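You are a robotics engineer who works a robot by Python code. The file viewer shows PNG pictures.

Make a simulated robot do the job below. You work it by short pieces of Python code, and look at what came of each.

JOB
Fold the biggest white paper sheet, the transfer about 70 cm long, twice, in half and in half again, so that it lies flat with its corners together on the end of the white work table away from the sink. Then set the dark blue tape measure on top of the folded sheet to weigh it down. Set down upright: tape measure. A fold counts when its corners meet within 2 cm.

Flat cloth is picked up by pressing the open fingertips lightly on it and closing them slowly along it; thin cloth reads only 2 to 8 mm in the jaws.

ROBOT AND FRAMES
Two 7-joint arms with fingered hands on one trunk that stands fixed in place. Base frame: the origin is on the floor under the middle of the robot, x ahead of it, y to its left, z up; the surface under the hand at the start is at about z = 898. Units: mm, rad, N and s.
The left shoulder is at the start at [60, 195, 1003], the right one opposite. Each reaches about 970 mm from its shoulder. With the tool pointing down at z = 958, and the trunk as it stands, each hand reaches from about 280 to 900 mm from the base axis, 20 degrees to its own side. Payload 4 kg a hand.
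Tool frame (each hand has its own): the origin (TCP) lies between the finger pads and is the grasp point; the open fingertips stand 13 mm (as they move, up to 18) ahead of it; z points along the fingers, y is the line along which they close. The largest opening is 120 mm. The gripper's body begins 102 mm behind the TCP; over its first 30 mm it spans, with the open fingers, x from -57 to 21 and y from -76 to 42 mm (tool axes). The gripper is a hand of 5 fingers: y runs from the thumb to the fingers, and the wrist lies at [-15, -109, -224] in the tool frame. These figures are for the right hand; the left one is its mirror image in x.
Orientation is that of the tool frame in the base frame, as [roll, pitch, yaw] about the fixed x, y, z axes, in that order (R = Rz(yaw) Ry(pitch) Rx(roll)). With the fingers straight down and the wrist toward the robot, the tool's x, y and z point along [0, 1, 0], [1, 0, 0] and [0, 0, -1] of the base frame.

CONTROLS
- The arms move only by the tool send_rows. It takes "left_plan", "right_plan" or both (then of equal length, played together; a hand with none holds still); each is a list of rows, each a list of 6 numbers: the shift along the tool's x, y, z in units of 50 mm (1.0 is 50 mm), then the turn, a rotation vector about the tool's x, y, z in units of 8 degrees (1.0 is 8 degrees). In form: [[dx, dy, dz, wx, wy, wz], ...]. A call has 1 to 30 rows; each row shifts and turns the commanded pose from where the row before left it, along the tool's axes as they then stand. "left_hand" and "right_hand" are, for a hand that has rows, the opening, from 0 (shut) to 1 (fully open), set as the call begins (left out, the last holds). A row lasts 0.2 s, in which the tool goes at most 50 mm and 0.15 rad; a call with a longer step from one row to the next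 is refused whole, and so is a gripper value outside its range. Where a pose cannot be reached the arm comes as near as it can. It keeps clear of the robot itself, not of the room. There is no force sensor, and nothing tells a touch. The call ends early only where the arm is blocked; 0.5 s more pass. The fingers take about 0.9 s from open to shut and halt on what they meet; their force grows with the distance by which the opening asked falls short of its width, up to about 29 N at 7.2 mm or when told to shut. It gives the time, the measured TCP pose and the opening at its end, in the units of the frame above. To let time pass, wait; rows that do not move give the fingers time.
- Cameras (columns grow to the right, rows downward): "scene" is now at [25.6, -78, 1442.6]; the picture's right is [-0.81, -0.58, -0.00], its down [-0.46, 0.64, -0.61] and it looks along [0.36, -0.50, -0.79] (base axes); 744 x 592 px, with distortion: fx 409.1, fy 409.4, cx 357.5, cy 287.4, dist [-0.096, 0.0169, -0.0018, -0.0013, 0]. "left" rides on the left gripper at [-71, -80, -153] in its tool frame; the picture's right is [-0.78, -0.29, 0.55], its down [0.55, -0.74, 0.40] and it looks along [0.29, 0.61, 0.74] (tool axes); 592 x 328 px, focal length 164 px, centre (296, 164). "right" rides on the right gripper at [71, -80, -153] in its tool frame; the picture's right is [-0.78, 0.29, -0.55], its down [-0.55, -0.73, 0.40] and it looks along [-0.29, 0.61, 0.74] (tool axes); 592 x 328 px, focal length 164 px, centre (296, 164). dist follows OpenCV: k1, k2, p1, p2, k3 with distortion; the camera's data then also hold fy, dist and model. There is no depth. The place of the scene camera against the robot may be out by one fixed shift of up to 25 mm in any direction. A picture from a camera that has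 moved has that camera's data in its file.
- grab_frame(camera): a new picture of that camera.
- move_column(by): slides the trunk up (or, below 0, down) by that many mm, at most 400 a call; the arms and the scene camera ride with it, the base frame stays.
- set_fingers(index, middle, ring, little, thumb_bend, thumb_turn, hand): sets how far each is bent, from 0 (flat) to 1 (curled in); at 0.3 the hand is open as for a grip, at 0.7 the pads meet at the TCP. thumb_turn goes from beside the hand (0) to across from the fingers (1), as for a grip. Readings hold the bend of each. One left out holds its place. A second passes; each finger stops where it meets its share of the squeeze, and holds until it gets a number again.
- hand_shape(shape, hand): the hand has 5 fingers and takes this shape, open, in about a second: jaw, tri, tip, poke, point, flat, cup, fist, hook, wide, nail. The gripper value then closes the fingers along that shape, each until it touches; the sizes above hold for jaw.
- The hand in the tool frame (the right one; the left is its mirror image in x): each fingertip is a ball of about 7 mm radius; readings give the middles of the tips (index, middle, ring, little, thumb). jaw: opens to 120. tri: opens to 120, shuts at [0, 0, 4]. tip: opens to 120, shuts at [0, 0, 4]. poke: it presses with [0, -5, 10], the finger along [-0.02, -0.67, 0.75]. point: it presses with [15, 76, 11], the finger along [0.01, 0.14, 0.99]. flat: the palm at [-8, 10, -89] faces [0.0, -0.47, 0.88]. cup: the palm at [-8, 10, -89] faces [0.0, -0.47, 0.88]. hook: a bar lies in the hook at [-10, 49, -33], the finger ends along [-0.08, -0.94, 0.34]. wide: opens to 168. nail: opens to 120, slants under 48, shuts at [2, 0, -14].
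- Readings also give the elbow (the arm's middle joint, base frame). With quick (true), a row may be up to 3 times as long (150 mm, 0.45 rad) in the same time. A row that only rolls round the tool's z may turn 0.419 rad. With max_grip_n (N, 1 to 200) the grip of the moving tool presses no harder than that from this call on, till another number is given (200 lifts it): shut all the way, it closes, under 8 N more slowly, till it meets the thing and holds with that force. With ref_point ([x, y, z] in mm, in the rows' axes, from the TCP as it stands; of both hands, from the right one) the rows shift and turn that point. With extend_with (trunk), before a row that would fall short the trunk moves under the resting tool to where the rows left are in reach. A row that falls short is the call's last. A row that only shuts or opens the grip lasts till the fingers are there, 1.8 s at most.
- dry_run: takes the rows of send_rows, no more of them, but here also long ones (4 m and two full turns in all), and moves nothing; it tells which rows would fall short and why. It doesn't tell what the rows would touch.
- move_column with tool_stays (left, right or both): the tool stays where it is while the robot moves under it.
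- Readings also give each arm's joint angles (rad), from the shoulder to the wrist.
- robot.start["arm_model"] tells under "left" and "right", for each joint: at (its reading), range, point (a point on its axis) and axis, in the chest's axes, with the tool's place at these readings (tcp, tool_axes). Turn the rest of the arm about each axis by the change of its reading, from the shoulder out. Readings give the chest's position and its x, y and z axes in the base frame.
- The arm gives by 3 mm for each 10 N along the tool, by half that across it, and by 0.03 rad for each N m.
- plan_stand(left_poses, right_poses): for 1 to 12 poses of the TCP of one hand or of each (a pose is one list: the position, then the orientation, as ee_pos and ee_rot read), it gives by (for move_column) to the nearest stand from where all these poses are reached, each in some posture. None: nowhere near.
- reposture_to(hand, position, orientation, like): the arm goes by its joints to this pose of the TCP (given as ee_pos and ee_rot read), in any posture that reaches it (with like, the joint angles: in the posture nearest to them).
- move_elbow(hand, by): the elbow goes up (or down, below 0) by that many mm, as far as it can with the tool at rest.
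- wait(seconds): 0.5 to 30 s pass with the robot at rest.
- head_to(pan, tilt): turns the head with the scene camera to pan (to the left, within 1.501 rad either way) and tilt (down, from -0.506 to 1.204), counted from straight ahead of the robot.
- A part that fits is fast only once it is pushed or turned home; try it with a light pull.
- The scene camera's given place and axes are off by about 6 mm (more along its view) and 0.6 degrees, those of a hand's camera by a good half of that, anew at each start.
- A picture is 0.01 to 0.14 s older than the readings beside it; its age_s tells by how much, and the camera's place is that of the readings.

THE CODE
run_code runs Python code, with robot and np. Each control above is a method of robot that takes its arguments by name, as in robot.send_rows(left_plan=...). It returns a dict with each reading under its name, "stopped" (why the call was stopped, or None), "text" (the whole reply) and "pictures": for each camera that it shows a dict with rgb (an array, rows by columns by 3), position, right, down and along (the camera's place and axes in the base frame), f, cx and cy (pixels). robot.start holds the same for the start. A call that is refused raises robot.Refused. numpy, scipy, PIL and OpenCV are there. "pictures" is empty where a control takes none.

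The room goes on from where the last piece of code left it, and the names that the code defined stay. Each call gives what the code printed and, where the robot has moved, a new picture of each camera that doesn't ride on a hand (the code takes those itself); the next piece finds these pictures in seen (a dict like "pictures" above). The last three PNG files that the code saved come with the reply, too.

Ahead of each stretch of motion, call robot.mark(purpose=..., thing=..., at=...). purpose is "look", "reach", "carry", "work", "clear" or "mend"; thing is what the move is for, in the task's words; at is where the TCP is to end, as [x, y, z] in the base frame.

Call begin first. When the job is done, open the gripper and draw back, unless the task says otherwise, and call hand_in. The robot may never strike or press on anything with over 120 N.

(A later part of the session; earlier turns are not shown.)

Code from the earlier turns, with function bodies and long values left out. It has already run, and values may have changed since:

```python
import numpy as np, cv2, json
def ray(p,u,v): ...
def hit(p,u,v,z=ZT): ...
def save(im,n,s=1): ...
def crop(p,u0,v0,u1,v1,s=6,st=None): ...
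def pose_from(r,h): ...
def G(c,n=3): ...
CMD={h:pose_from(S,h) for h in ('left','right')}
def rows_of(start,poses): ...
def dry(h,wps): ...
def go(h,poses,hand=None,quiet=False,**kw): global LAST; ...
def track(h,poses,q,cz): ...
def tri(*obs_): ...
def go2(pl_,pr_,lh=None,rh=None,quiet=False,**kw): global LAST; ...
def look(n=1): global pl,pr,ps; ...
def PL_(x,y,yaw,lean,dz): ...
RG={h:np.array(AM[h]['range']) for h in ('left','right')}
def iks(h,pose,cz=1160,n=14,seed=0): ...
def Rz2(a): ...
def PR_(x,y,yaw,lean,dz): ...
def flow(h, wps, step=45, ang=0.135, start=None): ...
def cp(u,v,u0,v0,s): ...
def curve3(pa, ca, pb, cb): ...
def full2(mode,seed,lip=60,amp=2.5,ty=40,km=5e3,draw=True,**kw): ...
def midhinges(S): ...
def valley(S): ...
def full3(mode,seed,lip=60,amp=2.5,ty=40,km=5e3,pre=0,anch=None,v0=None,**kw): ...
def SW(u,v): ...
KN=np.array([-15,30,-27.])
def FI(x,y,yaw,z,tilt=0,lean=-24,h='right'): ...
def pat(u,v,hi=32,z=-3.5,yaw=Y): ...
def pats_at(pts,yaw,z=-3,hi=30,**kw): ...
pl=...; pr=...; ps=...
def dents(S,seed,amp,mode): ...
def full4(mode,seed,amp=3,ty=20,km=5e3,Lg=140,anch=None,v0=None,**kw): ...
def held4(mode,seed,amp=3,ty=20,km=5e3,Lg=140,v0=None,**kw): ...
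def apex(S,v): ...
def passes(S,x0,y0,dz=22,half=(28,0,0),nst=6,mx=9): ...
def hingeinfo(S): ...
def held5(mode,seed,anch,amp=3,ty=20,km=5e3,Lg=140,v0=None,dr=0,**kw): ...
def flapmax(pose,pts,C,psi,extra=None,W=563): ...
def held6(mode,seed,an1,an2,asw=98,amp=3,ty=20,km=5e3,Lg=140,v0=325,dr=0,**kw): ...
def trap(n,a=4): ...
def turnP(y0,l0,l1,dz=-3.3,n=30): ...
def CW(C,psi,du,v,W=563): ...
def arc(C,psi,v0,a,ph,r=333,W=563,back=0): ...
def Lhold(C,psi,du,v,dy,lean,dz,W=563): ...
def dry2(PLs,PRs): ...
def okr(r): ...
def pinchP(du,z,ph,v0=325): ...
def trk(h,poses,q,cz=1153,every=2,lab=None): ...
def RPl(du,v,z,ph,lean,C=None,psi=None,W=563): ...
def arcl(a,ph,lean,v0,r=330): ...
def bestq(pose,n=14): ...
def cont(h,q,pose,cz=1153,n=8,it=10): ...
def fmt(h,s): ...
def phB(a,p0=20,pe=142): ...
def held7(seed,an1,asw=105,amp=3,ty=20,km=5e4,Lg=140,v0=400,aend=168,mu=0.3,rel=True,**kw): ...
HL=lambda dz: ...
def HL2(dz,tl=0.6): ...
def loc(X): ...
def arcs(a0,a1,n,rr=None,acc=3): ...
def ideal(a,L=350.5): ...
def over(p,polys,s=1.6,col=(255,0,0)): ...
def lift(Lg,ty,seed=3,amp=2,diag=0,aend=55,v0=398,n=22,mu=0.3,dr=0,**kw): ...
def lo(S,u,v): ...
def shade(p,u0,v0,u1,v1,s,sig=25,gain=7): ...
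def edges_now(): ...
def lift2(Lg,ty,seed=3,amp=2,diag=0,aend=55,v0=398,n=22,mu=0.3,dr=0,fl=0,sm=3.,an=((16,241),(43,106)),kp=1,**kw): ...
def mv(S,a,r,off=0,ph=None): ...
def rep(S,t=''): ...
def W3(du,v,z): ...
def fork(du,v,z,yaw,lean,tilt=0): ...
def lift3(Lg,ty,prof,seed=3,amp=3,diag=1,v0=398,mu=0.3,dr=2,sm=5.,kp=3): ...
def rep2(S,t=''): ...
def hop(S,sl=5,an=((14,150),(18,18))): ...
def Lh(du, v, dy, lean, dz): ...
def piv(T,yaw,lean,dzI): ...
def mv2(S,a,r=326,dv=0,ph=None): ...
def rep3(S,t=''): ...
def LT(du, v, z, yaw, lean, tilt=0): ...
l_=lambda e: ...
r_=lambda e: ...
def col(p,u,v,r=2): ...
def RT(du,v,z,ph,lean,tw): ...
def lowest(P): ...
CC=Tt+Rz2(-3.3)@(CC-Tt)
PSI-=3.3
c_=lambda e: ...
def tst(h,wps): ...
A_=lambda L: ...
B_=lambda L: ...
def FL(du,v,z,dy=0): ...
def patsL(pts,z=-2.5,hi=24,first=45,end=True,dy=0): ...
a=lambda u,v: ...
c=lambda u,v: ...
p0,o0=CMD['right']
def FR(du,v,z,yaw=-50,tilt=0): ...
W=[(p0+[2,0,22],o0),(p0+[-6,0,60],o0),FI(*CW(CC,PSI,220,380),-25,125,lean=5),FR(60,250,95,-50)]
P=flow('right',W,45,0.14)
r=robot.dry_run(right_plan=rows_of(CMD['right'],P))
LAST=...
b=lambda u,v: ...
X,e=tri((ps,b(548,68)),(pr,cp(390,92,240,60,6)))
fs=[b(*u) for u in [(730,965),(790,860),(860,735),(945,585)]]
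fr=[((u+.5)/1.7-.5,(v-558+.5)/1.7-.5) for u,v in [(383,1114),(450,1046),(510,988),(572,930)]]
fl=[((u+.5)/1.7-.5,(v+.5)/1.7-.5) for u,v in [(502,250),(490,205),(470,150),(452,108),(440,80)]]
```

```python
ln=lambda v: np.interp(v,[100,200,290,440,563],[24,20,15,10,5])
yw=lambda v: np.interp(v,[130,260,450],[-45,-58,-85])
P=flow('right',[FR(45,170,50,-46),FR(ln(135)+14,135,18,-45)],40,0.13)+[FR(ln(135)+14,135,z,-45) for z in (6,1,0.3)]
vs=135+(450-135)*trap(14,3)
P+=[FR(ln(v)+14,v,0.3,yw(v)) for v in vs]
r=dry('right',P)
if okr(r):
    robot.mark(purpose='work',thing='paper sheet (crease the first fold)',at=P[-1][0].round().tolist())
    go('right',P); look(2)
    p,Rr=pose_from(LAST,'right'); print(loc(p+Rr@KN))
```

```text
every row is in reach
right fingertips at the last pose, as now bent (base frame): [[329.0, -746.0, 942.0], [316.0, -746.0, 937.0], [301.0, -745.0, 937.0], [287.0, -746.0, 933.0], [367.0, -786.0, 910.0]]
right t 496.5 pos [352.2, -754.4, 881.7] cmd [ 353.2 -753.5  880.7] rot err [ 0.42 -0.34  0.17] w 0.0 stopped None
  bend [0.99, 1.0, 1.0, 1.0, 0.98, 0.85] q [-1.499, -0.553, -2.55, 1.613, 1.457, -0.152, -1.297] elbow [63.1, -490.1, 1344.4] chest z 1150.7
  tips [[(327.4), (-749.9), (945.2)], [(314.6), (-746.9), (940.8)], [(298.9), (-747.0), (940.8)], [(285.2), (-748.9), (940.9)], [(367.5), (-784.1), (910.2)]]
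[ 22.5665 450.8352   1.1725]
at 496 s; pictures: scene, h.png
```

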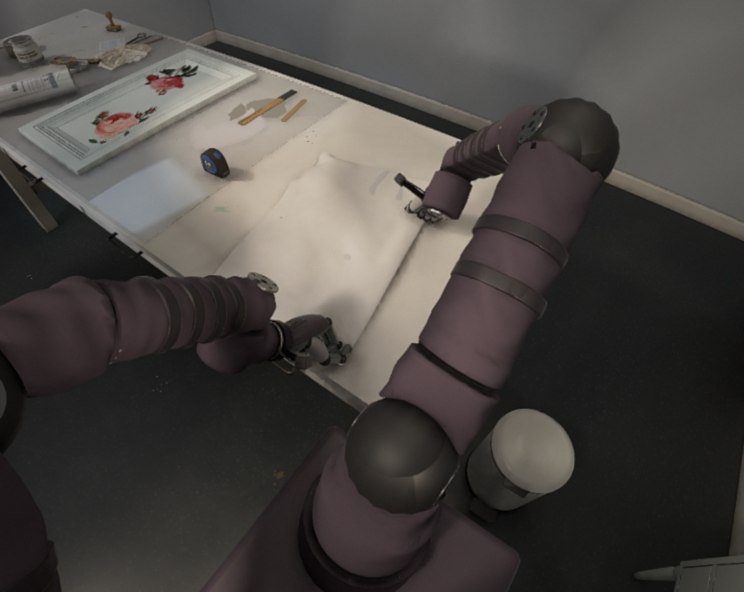

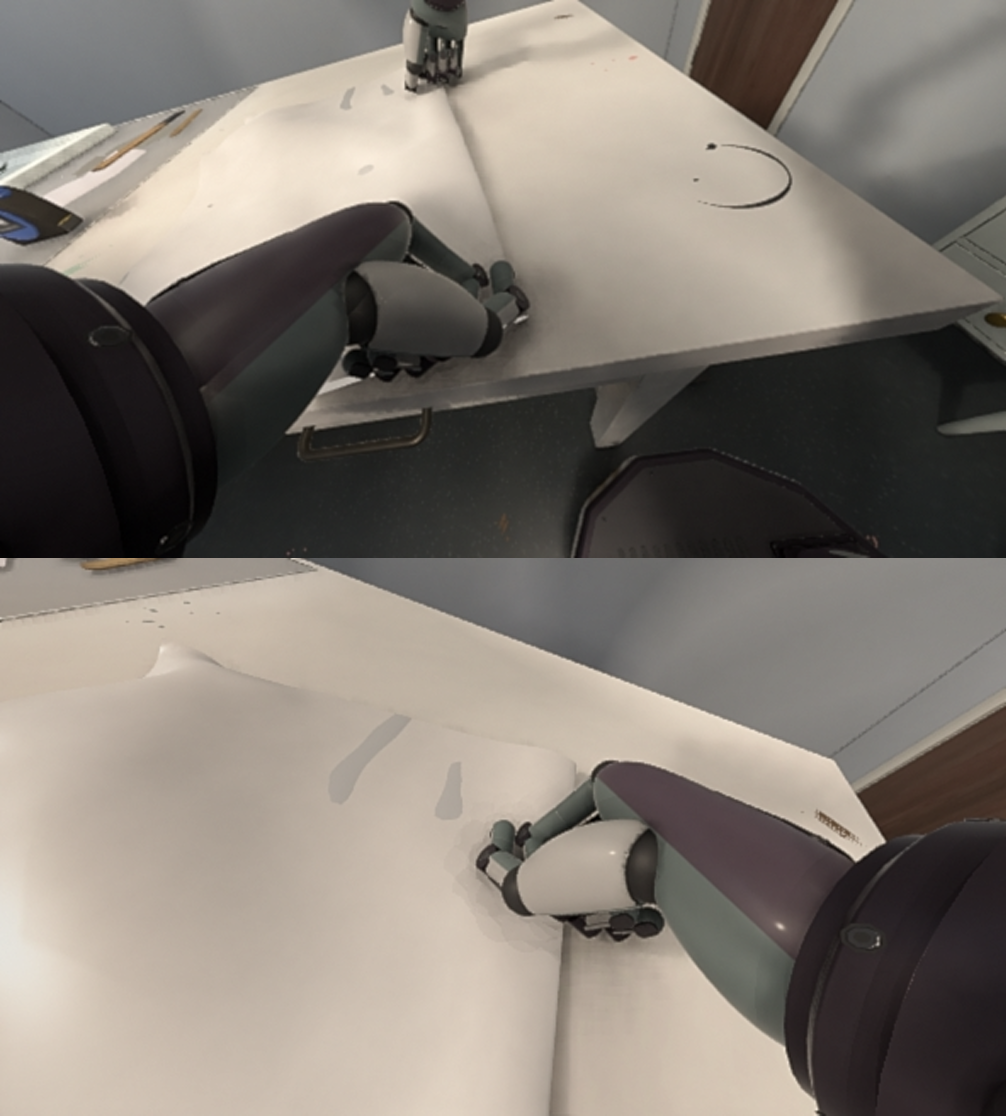

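```python
hr=lambda u,v:((u+.5)/1.7-.5,(v-558+.5)/1.7-.5); hl=lambda u,v:((u+.5)/1.7-.5,(v+.5)/1.7-.5)
print([loc(hit(pr,*hr(*u),904)).round().tolist() for u in [(550,1110),(556,1020),(563,930),(575,765)]], [loc(hit(pr,*hr(*u),901)).round().tolist() for u in [(500,742),(410,715),(300,688),(163,644)]])
P=[FR(ln(v)+16,v,0.0,-85) for v in (462,482,505,527,545,552)]+[FR(21,552,-2.5,-85)]*2
r=dry('right',P)
if okr(r): go('right',P); look(2)
```

```text
[[13.0, 332.0, 5.0], [12.0, 362.0, 5.0], [11.0, 404.0, 5.0], [9.0, 551.0, 5.0]] [[77.0, 558.0, 2.0], [159.0, 561.0, 2.0], [253.0, 556.0, 2.0], [375.0, 564.0, 2.0]]
every row is in reach
right fingertips at the last pose, as now bent (base frame): [[345.0, -849.0, 941.0], [333.0, -847.0, 936.0], [317.0, -846.0, 936.0], [304.0, -848.0, 936.0], [386.0, -885.0, 906.0]]
right t 498.7 pos [369.8, -856.2, 879.9] cmd [ 371.3 -853.9  877.9] rot err [-0.01 -0.51  0.22] w 0.0 stopped None
  bend [0.99, 1.0, 1.0, 1.0, 0.98, 0.85] q [-1.335, -0.93, -2.164, 1.175, 1.874, -0.389, -2.129] elbow [23.5, -537.4, 1231.6] chest z 1151.0
  tips [[(345.2), (-851.2), (943.5)], [(332.8), (-848.6), (939.4)], [(316.6), (-848.2), (939.1)], [(303.0), (-850.0), (939.2)], [(385.0), (-885.8), (908.6)]]
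at 499 s; pictures: scene, h.png
```

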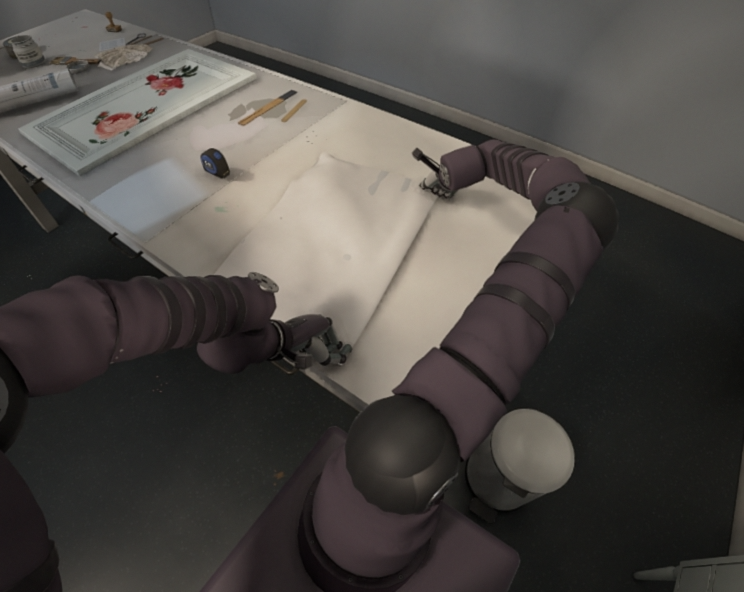

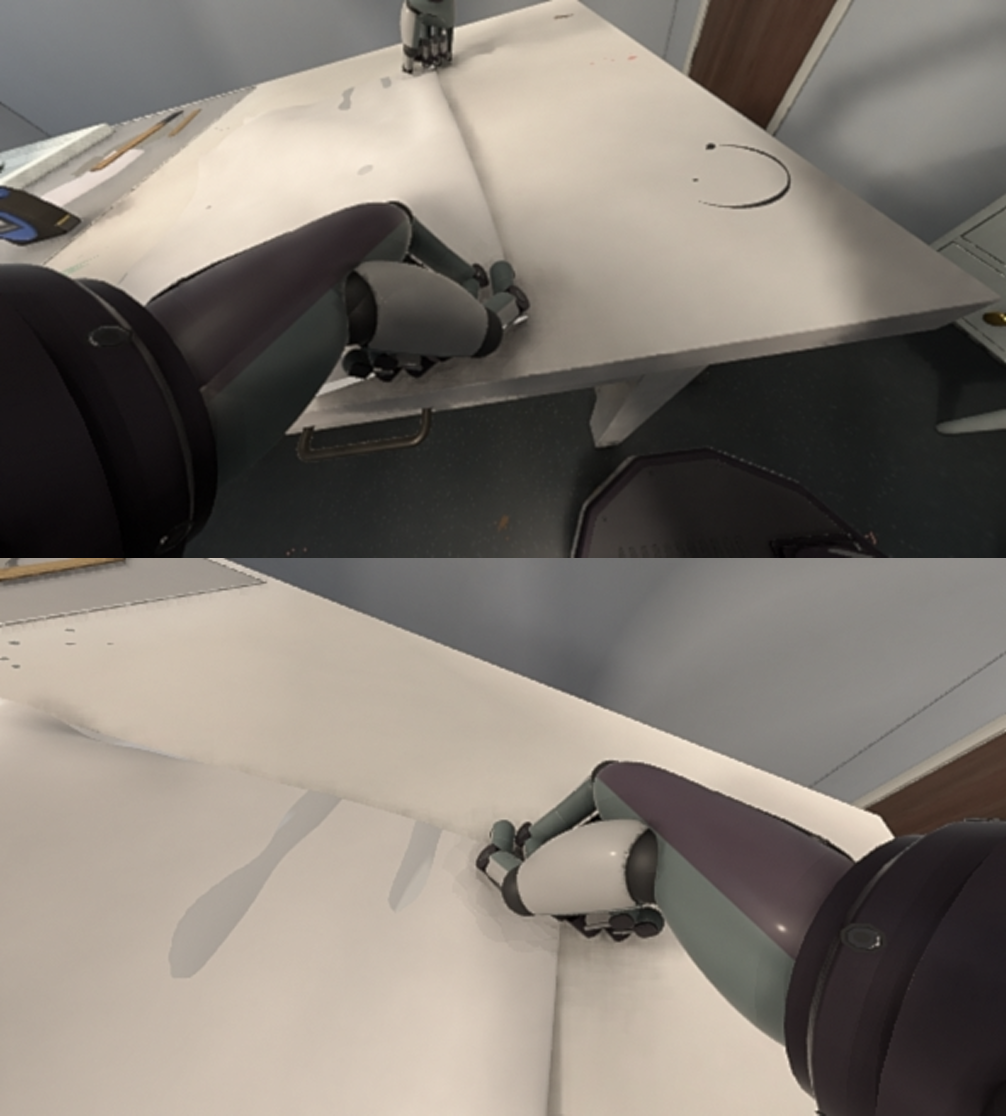

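```python
def frame(H,psi): return np.array(H,float)-Rz2(psi)@[0,281.5]
def arc2(C,psi,a,ph,lean,v0,r): 
    a_=np.radians(a); return RPl(-r*np.cos(a_),v0,r*np.sin(a_),ph,lean,C,psi)
def phC(a): return float(np.interp(a,[0,10,90,150,178],[15,20,85,125,121]))
q_now=np.array(LAST['right_joint angles'])
import time; t0=time.time()
for psi2,yh in ((0,-345),(0,-400),(10,-370),(-10,-400)):
  for lean in (-20,0,20,40):
    v0=245; r=259
    xh=27-50+r*np.cos(np.radians(psi2))-v0*np.sin(np.radians(psi2))
    C=frame((xh,yh),psi2)
    A=np.arange(0,181,6); P=[arc2(C,psi2,min(a,178),phC(a),lean,v0,r) for a in A]
    sol=iks('right',P[0],1153,n=8)
    best=None
    for m,q,pts in sol[:3]:
        T=track('right',P,q,1153)
        mm=min(np.minimum(t[0]-RG['right'][:,0],RG['right'][:,1]-t[0]).min() for t in T)
        sc=(len(T),round(mm,2),round(max(t[0][3] for t in T),2),round(min(abs(t[0][5]) for t in T),2),round(min(t[2][3][2] for t in T)))
        if best is None or sc>best[0]: best=(sc,T)
    print(psi2,yh,lean,round(xh),best and best[0],best and best[1][0][0].round(1),best and best[1][-1][0].round(1))
print(time.time()-t0)
```

```text
0 -345 -20 236 None None None
0 -345 0 236 (31, np.float64(0.06), np.float64(1.8), np.float64(1.4), 1130) [-0.4 -1.4 -2.1  1.2  0.6  1.9 -2.3] [ 0.1  1.4 -1.7  1.1  1.4  1.4 -1.2]
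0 -345 20 236 (31, np.float64(0.08), np.float64(2.09), np.float64(0.59), 1152) [-0.3 -1.4 -2.1  1.4  0.8  1.7 -2.6] [ 1.2  0.8  0.9  1.7 -1.5  1.   0.2]
0 -345 40 236 (23, np.float64(0.0), np.float64(2.32), np.float64(0.32), 1150) [-0.1 -1.4 -2.1  1.7  0.9  1.5 -2.9] [ 2.3 -0.7  1.5  1.9  0.5  0.4 -1.3]
0 -400 -20 236 None None None
0 -400 0 236 (31, np.float64(0.02), np.float64(1.63), np.float64(1.35), 1105) [-0.6 -1.4 -2.   1.   0.7  1.9 -2.1] [ 0.2  1.3 -1.5  0.8  1.2  1.4 -1.1]
0 -400 20 236 (31, np.float64(0.07), np.float64(1.88), np.float64(1.24), 1136) [-0.4 -1.4 -2.1  1.3  0.8  1.7 -2.5] [ 0.   1.5 -1.9  1.2  1.6  1.2 -1.4]
0 -400 40 236 (22, np.float64(0.0), np.float64(2.16), np.float64(0.26), 1141) [-0.3 -1.4 -2.1  1.5  1.   1.5 -2.9] [ 2.3 -0.4  1.5  2.   0.1  0.3 -1.1]
10 -370 -20 190 None None None
10 -370 0 190 None None None
10 -370 20 190 (31, np.float64(0.04), np.float64(1.86), np.float64(1.24), 1115) [-0.5 -1.4 -2.1  1.1  0.7  1.8 -2.3] [-0.2  1.6 -1.9  1.5  1.6  1.2 -1.6]
10 -370 40 190 (24, np.float64(0.0), np.float64(2.17), np.float64(0.28), 1135) [-0.4 -1.4 -2.1  1.3  0.9  1.6 -2.7] [ 2.3 -0.6  1.6  2.   0.2  0.3 -1.3]
-10 -400 -20 275 (31, np.float64(0.02), np.float64(1.59), np.float64(1.21), 1112) [-0.6 -1.4 -2.1  1.   0.6  2.  -2.1] [-2.2 -1.3 -1.5  0.3 -1.6  1.7 -0.3]
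-10 -400 0 275 (31, np.float64(0.08), np.float64(1.82), np.float64(1.44), 1143) [-0.4 -1.4 -2.1  1.3  0.7  1.7 -2.4] [ 0.4  1.3 -1.7  0.6  1.4  1.4 -0.9]
-10 -400 20 275 (31, np.float64(0.08), np.float64(2.08), np.float64(0.56), 1158) [-0.2 -1.4 -2.1  1.6  0.9  1.6 -2.7] [ 1.1  0.8  0.7  1.4 -1.3  1.   0. ]
-10 -400 40 275 None None None
5.7023704051971436
at 499 s; pictures: none, as the robot has not moved
```

```python
cen=CW(CC,PSI,182,278); print(cen)
pL,oL=CMD['left']; pR,oR=CMD['right']
Lw=PL_(400,-290,-75,35,130)
PLs=flow('left',[(pL+[0,0,8],oL),(pL+[4,3,40],oL),Lw],30,0.13)
PRs=[(pR+[0,0,6],oR),(pR+[0,0,28],oR)]; PRs+=flow('right',[FR(70,500,70,-55),PR_(440,-640,15,0,75),PR_(*cen,62,12,60)],45,0.14,start=PRs[-1])
print(len(PLs),len(PRs))
r=dry2(PLs,PRs)
T=[PR_(*(cen+(np.array([251,-535])-cen)*f),62-128*f,12-12*f,-3) for f in np.linspace(0,1,8)]
r2=dry2(PLs[::3]+[PLs[-1]],PRs[::2]+[PRs[-1]]+T)
```

```text
[ 451.4232 -585.0022]
8 21
right hand would fall short: row 8, 9, 10, 11, 12, 13, 14, 15, 16, 17, 18, 19, 20, 21 (row 8: joint 2, 7 at its end (1 is at the shoulder); short by 16.0 mm and 0.14 rad; another posture of the arm reaches the last pose; with extend_with the robot looks for a place from which the rows are in reach)
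right hand would fall short: row 5, 6, 7, 8, 9, 10, 11, 12, 13, 14, 15, 16, 17 (row 5: joint 2, 7 at its end (1 is at the shoulder); short by 33.0 mm and 0.279 rad; another posture of the arm reaches the last pose; with extend_with the robot looks for a place from which the rows are in reach)
at 499 s; pictures: scene
```

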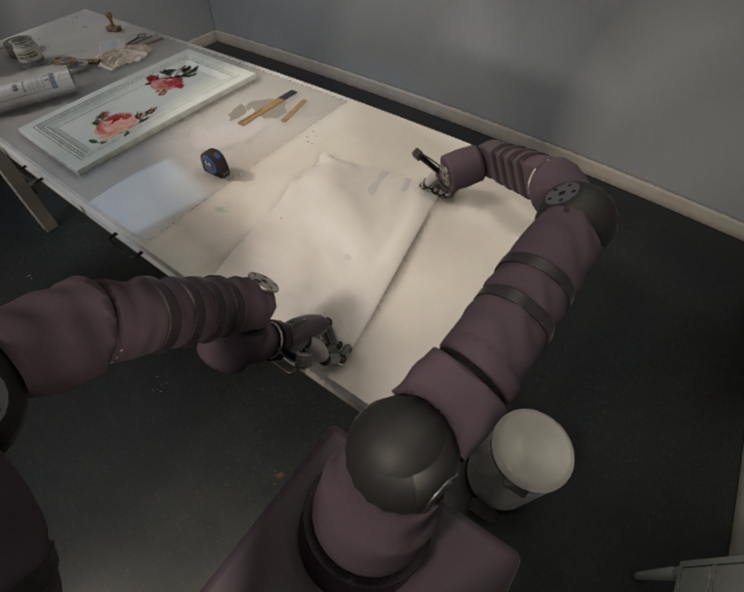

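```python
tgt=np.array([251,-535.]); C2=frame((251,-362),0)
pin0=arc2(C2,0,0,15,0,245,275)
def mar(h,q): return round(float(np.minimum(q-RG[h][:,0],RG[h][:,1]-q).min()),2)
for y0 in (62,35,10,-15):
    T=[PR_(*(cen+(tgt-cen)*f),y0-128*f,8,-3) for f in np.linspace(0,1,20)]
    Hh=PR_(*cen,y0,8,60)
    s=cont('right',q_now,Hh,n=16); print(y0,'from now',fmt('right',s))
    sols=iks('right',Hh,1153,n=14); seen_=[]
    for m,q,pts in ([(0,s[0],0)] if s[1]<2 else [])+sols:
        if any(np.abs(q-x).max()<0.9 for x in seen_): continue
        seen_.append(q); tr=track('right',T,q,1153)
        if len(tr)<20: print('   ',q.round(1),'fails',len(tr)); continue
        s2=cont('right',tr[-1][0],(pin0[0]+[-30,0,120],pin0[1]),n=20); s3=cont('right',s2[0],pin0)
        print('   ',q.round(1),'->',tr[-1][0].round(1),'m',min(mar('right',t[0]) for t in tr),'q6',round(min(abs(t[0][5]) for t in tr),2),'pinch',fmt('right',s3)[:50])
```

```text
62 from now e510 m0.00 [-1.8 -1.5 -1.   1.   1.7 -1.8 -3. ][ 155. -530. 1093.][ 430. -702. 1239.]
    [ 0.7  0.5 -0.2  1.3  0.6  1.2 -2.2] fails 16
    [ 1.6  0.7  1.2  1.5 -0.3  1.1 -1.7] -> [ 1.6  0.1  0.8  2.4  1.1 -0.6 -1.1] m 0.18 q6 0.03 pinch e77 m0.00 [ 2.3  1.2  0.2  1.5 -2.2 -2.   0.2][-14
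    [ 0.1  0.9 -1.4  1.6 -1.8 -1.7  0.2] fails 16
    [ 1.6  1.6  2.1  1.6 -1.3  1.7 -1.1] fails 17
    [-1.4 -1.3 -1.3  1.6 -1.   1.4 -1.2] fails 16
    [ 1.7  0.9  1.2  1.3  2.7 -1.2  1.3] fails 16
    [ 1.2  0.5  0.3  1.5 -2.8 -1.1  0.8] -> [ 0.9  0.1  0.1  2.4  1.  -0.6 -1. ] m 0.11 q6 0.25 pinch e77 m0.00 [ 2.3  1.2  0.2  1.5 -2.2 -2.   0.2][-14
35 from now e342 m0.00 [-1.5 -1.5 -1.1  1.4  1.7 -1.4 -3. ][  61. -542. 1085.][ 368. -644. 1231.]
    [ 1.1  0.4  0.3  1.6  0.5  0.8 -1.8] -> [ 1.9  0.4  1.2  2.3  1.4 -1.1 -1. ] m 0.28 q6 0.08 pinch e77 m0.00 [ 2.3  1.2  0.2  1.5 -2.2 -2.   0.2][-14
    [-0.   0.9 -1.5  1.9 -1.6 -1.5  0.5] -> [-0.5  1.  -1.4  2.5 -0.2 -0.1  1.3] m 0.04 q6 0.13 pinch e77 m0.00 [ 2.3  1.2  0.2  1.5 -2.2 -2.   0.2][-14
    [ 1.8  1.5  2.   1.9 -1.4  1.3 -0.6] fails 19
    [ 1.2  0.4  0.2  1.8 -2.4 -0.8  0.9] -> [ 0.3  0.2 -0.5  2.3  1.5 -0.7 -1. ] m 0.3 q6 0.19 pinch e77 m0.00 [ 2.3  1.2  0.2  1.5 -2.2 -2.   0.2][-14
    [ 1.9  0.9  1.4  1.6  2.5 -0.9  1.8] fails 12
    [-1.2 -1.2 -1.4  1.9 -1.2  1.  -0.7] fails 16
10 from now e184 m0.00 [-1.3 -1.4 -1.3  1.6  1.6 -1.1 -3. ][   0. -542. 1116.][ 342. -593. 1195.]
    [ 0.6  0.3 -0.2  1.7  0.7  0.5 -1.7] -> [-0.4  0.7 -1.5  2.2  2.7 -0.4 -1.6] m 0.05 q6 0.03 pinch e76 m0.00 [ 2.3  1.2  0.4  1.1  1.1  2.  -2.5][-14
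    [ 0.9  0.2 -0.   2.1 -2.  -0.4  0.8] -> [-0.4  1.5 -1.6  2.1  1.1  0.7  0.6] m 0.37 q6 0.04 pinch e0 m0.09 [-0.5 -1.4 -2.1  1.1  0.7  1.9 -2.3][-229
    [-0.2  0.9 -1.5  2.1 -1.4 -1.2  0.7] -> [-0.4  1.  -1.3  2.3 -0.1  0.3  1.6] m 0.14 q6 0.03 pinch e77 m0.00 [ 2.3  1.2  0.2  1.5 -2.2 -2.   0.2][-14
    [-1.2 -0.9 -1.6  2.1 -1.4  0.6 -0.1] -> [-1.2 -1.  -1.7  2.5 -1.8  1.8  2.6] m 0.06 q6 0.43 pinch e0 m0.07 [-0.5 -1.4 -2.3  1.4 -2.5 -1.9  0.5][-243
    [ 1.9  0.6  1.4  2.  -1.   0.3 -0.3] -> [-0.4  1.6 -1.7  2.1  1.1  0.7  0.5] m 0.39 q6 0.08 pinch e76 m0.00 [ 2.3  1.2  0.4  1.1  1.1  2.  -2.5][-14
    [ 1.9  0.7  1.2  1.8  2.7 -0.4  2.1] fails 8
    [-1.5 -0.4 -2.4  2.  -2.5 -0.3  1.2] -> [-1.2 -0.6 -1.8  2.5 -1.7  1.5  2.6] m 0.05 q6 0.01 pinch e0 m0.07 [-0.5 -1.4 -2.3  1.4 -2.5 -1.9  0.5][-243
-15 from now e0 m0.11 [-1.2 -0.8 -1.7  1.8  1.7 -0.6 -2.9][   9. -513. 1300.][ 346. -539. 1190.]
    [-1.2 -0.8 -1.7  1.8  1.7 -0.6 -2.9] -> [-1.4 -0.7 -1.9  1.9  1.7 -1.7 -0.6] m 0.23 q6 0.54 pinch e0 m0.07 [-0.5 -1.4 -2.3  1.4 -2.5 -1.9  0.5][-243
    [ 0.4  0.2 -0.3  2.   0.2  0.1 -0.8] -> [-0.3  1.6 -1.7  2.   1.   1.1  1. ] m 0.42 q6 0.03 pinch e76 m0.00 [ 2.3  1.2  0.4  1.1  1.1  2.  -2.5][-14
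    [ 1.7  0.3  0.9  2.1 -2.4  0.1  1.5] -> [ 1.7  0.5  1.1  2.3 -1.3  1.5  2.8] m 0.16 q6 0.3 pinch e77 m0.00 [ 2.3  1.2  0.2  1.5 -2.2 -2.   0.2][-14
    [-1.2 -0.5 -1.9  2.2 -2.   0.3  1.1] -> [-1.3 -0.7 -1.8  2.3 -1.4  1.7  2.9] m 0.12 q6 0.47 pinch e77 m0.00 [ 2.3  1.2  0.2  1.5 -2.2 -2.   0.2][-14
    [-0.3  0.9 -1.5  2.2 -1.1 -0.9  1. ] -> [-0.3  0.9 -1.2  2.2 -0.1  0.7  1.9] m 0.24 q6 0.01 pinch e77 m0.00 [ 2.3  1.2  0.2  1.5 -2.2 -2.   0.2][-14
    [ 1.7  1.7  2.   2.1 -2.3  1.6  0.3] fails 11
    [ 1.7  0.4  0.8  1.9  2.7 -0.1  2.7] fails 4
at 499 s; pictures: none, as the robot has not moved
```

```python
PRs=[(pR+[0,0,6],oR),(pR+[0,0,28],oR)]; PRs+=flow('right',[FR(70,490,70,-65),PR_(*cen,-20,8,65)],45,0.14,start=PRs[-1])
print(len(PLs),len(PRs))
T=[PR_(*(cen+(tgt-cen)*f),-20-128*f,8,-3) for f in np.linspace(0,1,8)]
r2=dry2(PLs,PRs+T)
if okr(r2):
    robot.mark(purpose='reach',thing='paper sheet (middle of the folded packet)',at=PRs[-1][0].round().tolist())
    go2(PLs,PRs)
    LAST=robot.hand_shape(shape='tip',hand='right'); look(3); print(LAST['right_fingertips'],LAST['right_width'])
```

```text
8 12
every row is in reach
left t 501.7 pos [401.6, -288.7, 1039.7] cmd [ 401.6 -289.  1038.2] rot err [-0.21  0.22 -0.29] w 0.0 stopped None
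  bend [1.0, 1.0, 1.0, 1.0, 0.97, 0.85] q [-0.672, 0.902, 0.093, 1.426, 0.675, 0.827, -0.792] elbow [291.2, 82.9, 1396.2] chest z 1153.3
  tips [[(434.8), (-271.1), (1098.4)], [(443.0), (-264.6), (1091.1)], [(457.6), (-257.7), (1087.3)], [(469.7), (-256.2), (1084.2)], [(403.7), (-318.5), (1071.6)]]
right t 501.7 pos [452.4, -586.5, 971.7] cmd [ 451.8 -584.9  973.9] rot err [0.37 0.26 0.24] w 0.0 stopped None
  bend [0.99, 1.0, 1.0, 1.0, 0.98, 0.85] q [-1.264, -0.621, -1.796, 1.812, 1.742, -0.525, -2.765] elbow [27.8, -490.9, 1343.4] chest z 1153.3
  tips [[(448.7), (-572.0), (1038.4)], [(441.0), (-582.4), (1041.1)], [(434.3), (-594.8), (1049.1)], [(430.8), (-606.0), (1056.4)], [(489.8), (-572.9), (990.3)]]
[[1.0, 61.0, 5.9], [-8.3, -8.6, -58.0], [-23.4, -10.9, -67.3], [-36.7, -11.0, -73.4], [2.9, -63.3, 3.1]] 108.5
at 503 s; pictures: scene, h.png
```

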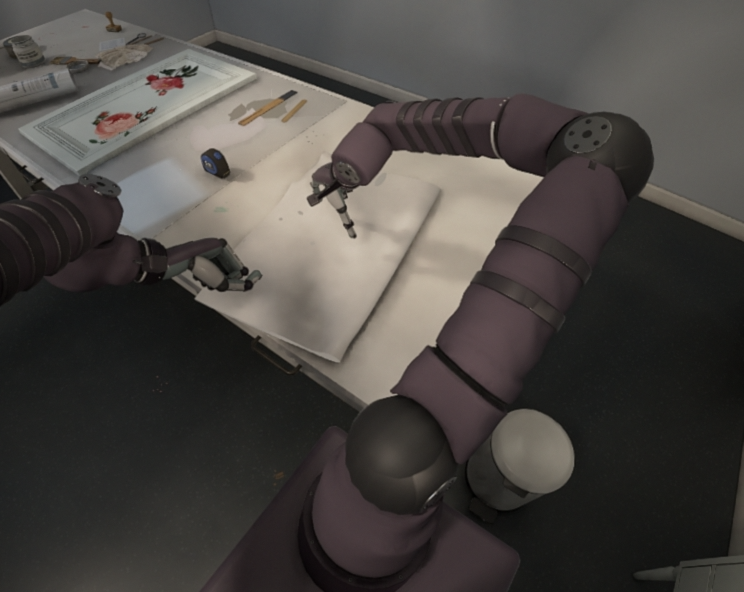

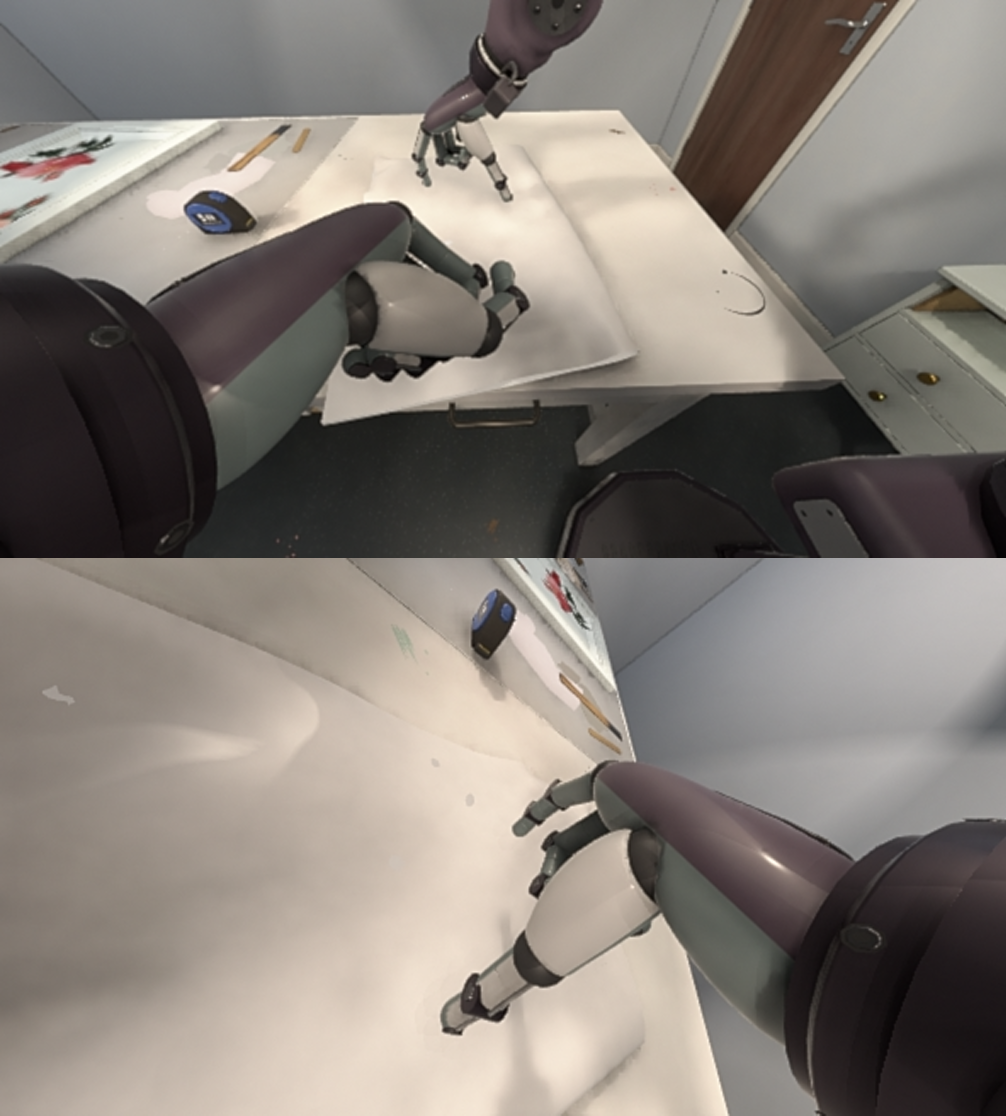

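```python
look(4)
save(crop(ps,185,145,455,375,5,(90,215)),'b.png')
save(crop(pl,175,70,395,265,6,(100,235)),'a.png')
save(crop(pr,270,230,420,328,8,(130,225)),'c.png')
```

```text
at 505 s; pictures: b.png, a.png, c.png
```

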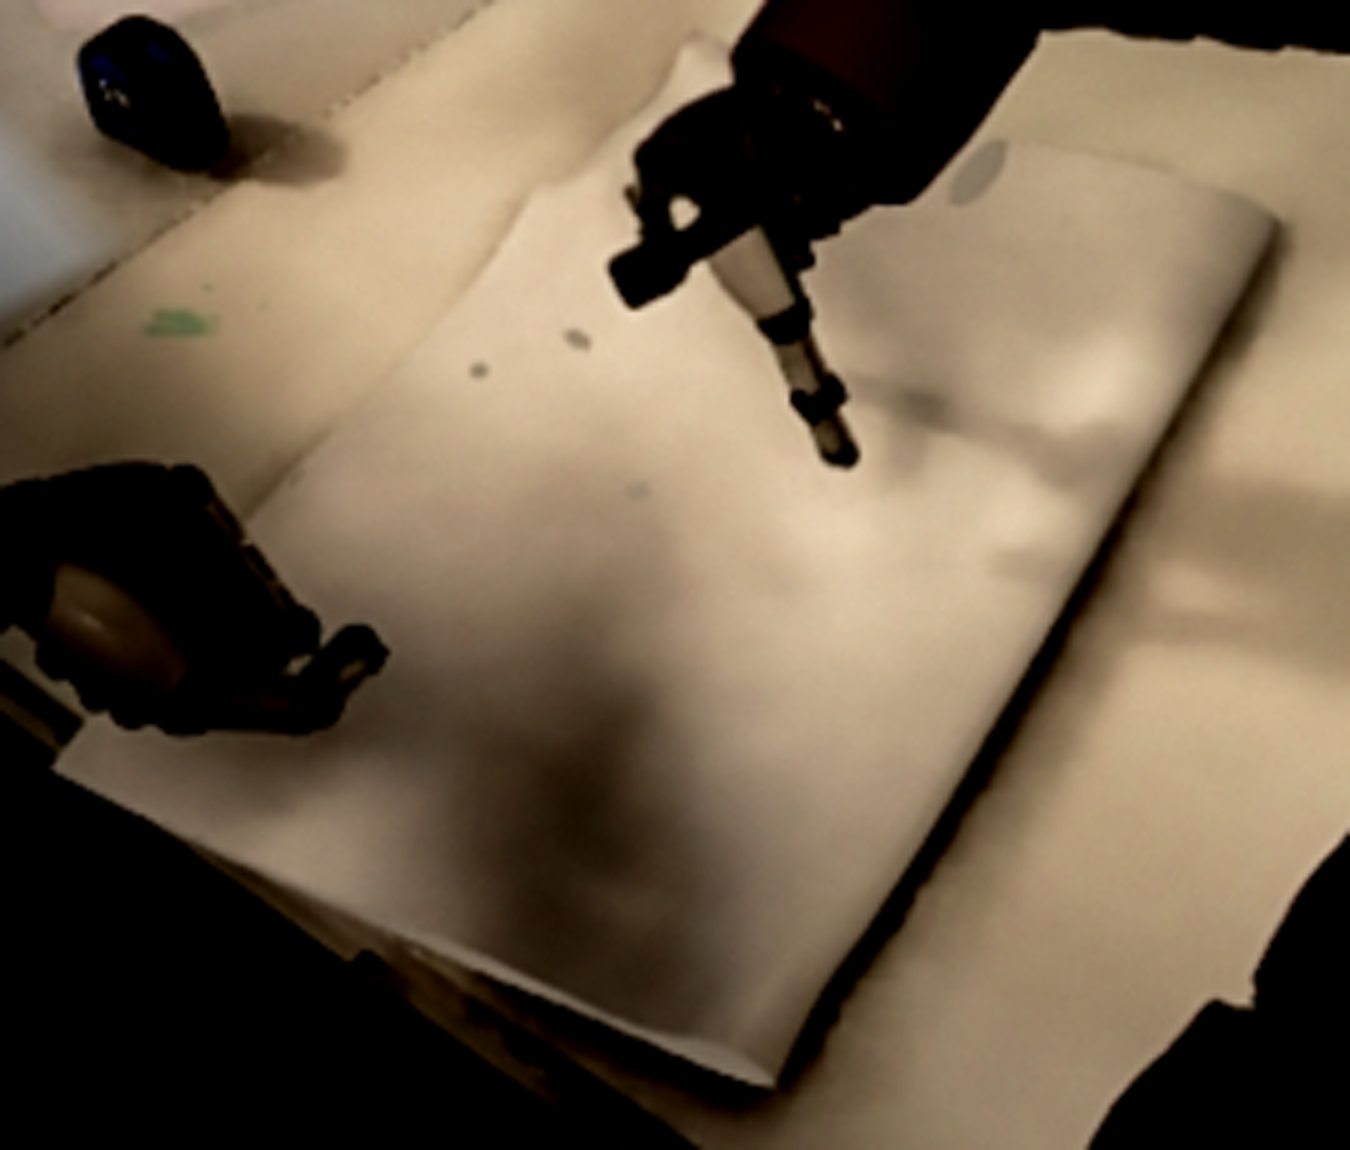

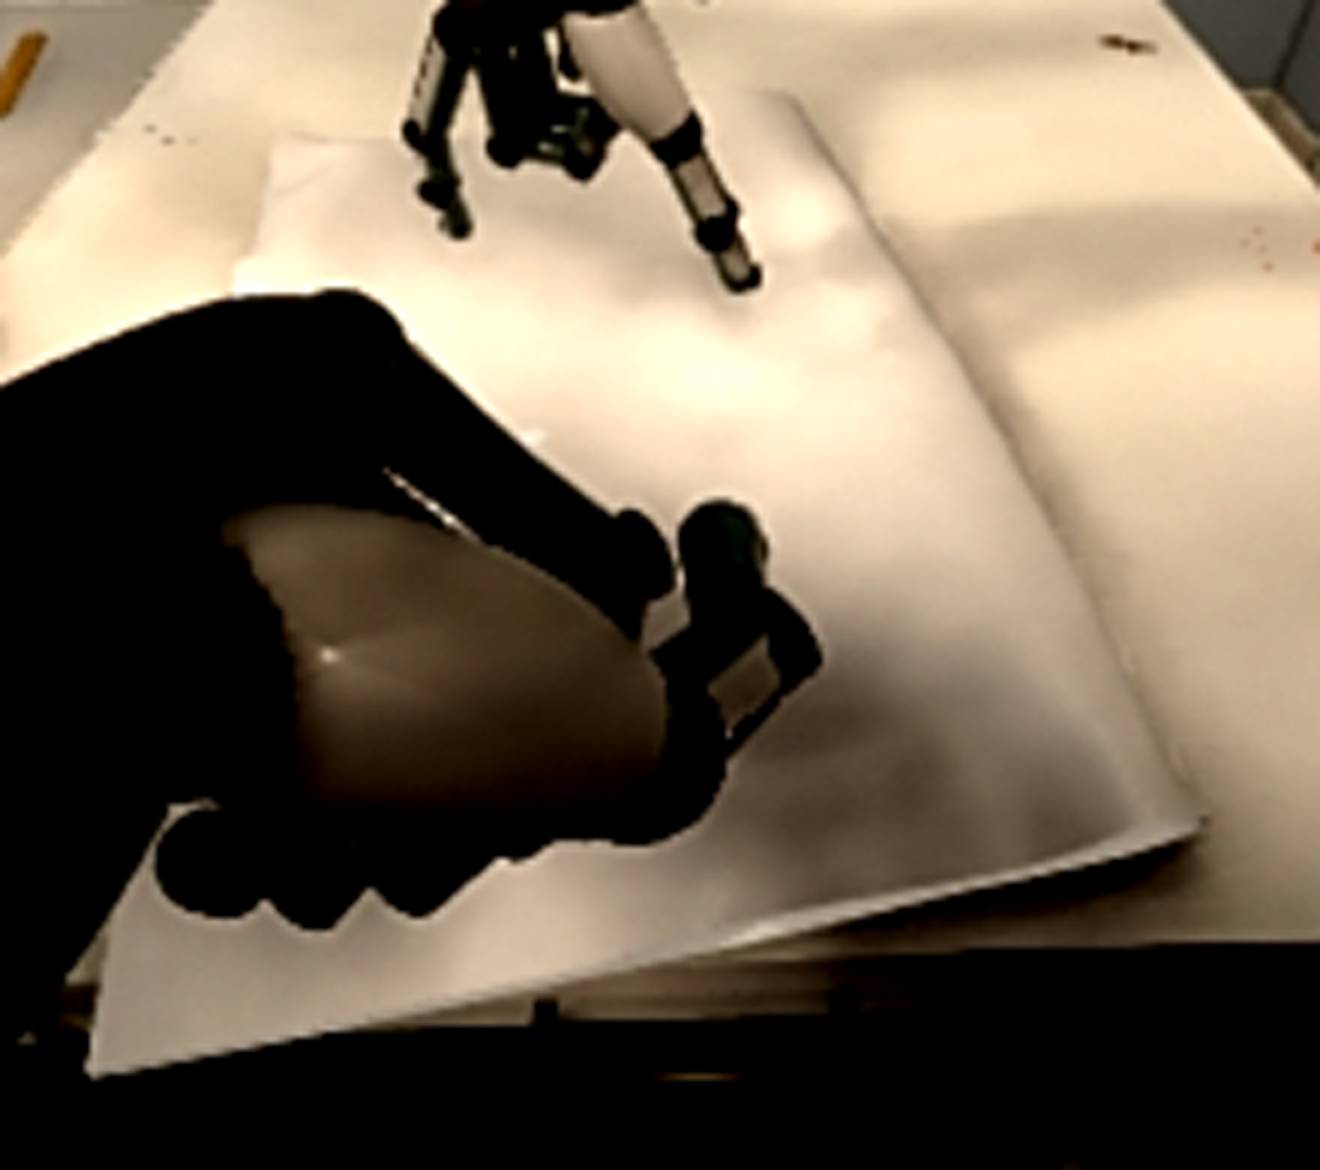

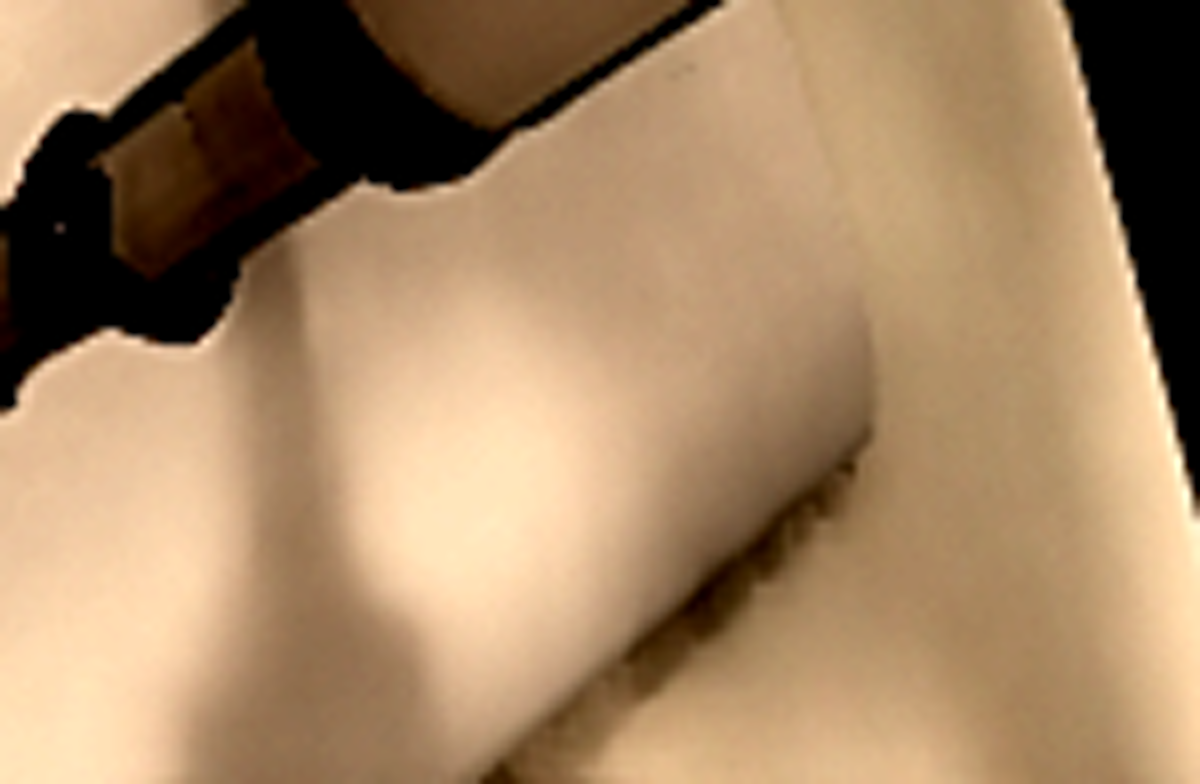

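```python
a=lambda u,v:(pl,cp(u,v,175,70,6)); b=lambda u,v:(ps,cp(u,v,185,145,5)); c=lambda u,v:(pr,cp(u,v,270,230,8))
K4={}
for n,o in [('N',(a(1200,825),b(776,1086))),('A',(a(90,1077),b(52,768))),('D',(a(275,130),b(695,35))),('F',(a(798,100),b(1282,228),c(873,432)))]:
    X,e=tri(*o); K4[n]=X; print(n,X,loc(X).round(1),e)
for i,j in ('NA','AD','DF','FN','ND','AF'): d=K4[j]-K4[i]; print(i,j,np.linalg.norm(d).round(1),np.degrees(np.arctan2(d[1],d[0])).round(1))
A_=lambda L:[cp(u,v,175,70,6) for u,v in L]; B_=lambda L:[cp(u,v,185,145,5) for u,v in L]
for X in curve3(pl,A_([(1170,760),(1110,625),(1050,505),(960,355),(890,250),(830,150)]),ps,B_([(776,1086),(830,985),(920,860),(1010,705),(1100,545),(1180,400),(1282,228)])): print(loc(X[:3]).round(),X[3].round(1))
```

```text
N [ 252.1 -338.7  905.7] [36.8 -3.6  6.7] [[0.1, 0.4], [0.2, -0.4]]
A [ 597.7 -282.7  881.5] [386.5  11.6 -17.5] [[0.4, -0.8], [-0.5, 0.4]]
D [ 675.  -820.8  914.3] [353.1 554.2  15.3] [[0.7, 0.5], [-0.5, -0.8]]
F [ 340.4 -891.6  897.8] [ 11.1 555.7  -1.2] [[0.1, -0.3], [-0.1, -1.5], [-2.1, 0.7]]
N A 350.9 9.2
A D 544.6 -81.8
D F 342.4 -168.1
F N 560.0 99.1
N D 641.4 -48.7
A F 661.2 -112.9
[36. 20. 10.] 0.1
[30. 75. 13.] 0.2
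[ 24. 137.  13.] 0.2
[ 20. 243.  11.] 0.1
[ 18. 348.   5.] 0.2
[ 13. 474.   1.] 0.2
at 505 s; pictures: none, as the robot has not moved
```

```python
cen=np.array([458,-582.]); tgt=np.array([252,-532.])
def turnpose(f,dz=-2.8,tot=122): return PR_(*(cen+(tgt-cen)*min(f,1)),-20-tot*f,8,dz)
P=[turnpose(0,z) for z in (36,16,5,-1,-2.8)]+[turnpose(f) for f in 0.18*trap(7,2)]
r=dry('right',P)
if okr(r):
    robot.mark(purpose='carry',thing='paper sheet (turn the packet for the second fold)',at=turnpose(1)[0].round().tolist())
    go('right',P); look(2); save(crop(ps,185,145,495,385,4,(90,215)),'b.png')
```

```text
every row is in reach
right fingertips at the last pose, as now bent (base frame): [[471.0, -619.0, 902.0], [415.0, -568.0, 962.0], [403.0, -577.0, 974.0], [394.0, -585.0, 984.0], [372.0, -529.0, 903.0]]
right t 510.2 pos [423.7, -573.1, 907.9] cmd [ 421.4 -573.   906.1] rot err [ 0.38 -0.14 -0.07] w 115.9 stopped None
  bend [0.3, 0.93, 0.95, 0.96, 0.31, 1.0] q [-1.435, -0.59, -1.955, 1.953, 1.251, -0.723, -1.899] elbow [64.4, -489.9, 1345.1] chest z 1153.3
  tips [[(472.7), (-618.7), (904.0)], [(417.3), (-567.8), (963.8)], [(405.5), (-576.6), (977.4)], [(397.1), (-584.0), (985.5)], [(375.7), (-528.3), (904.9)]]
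at 510 s; pictures: scene, h.png, b.png
```

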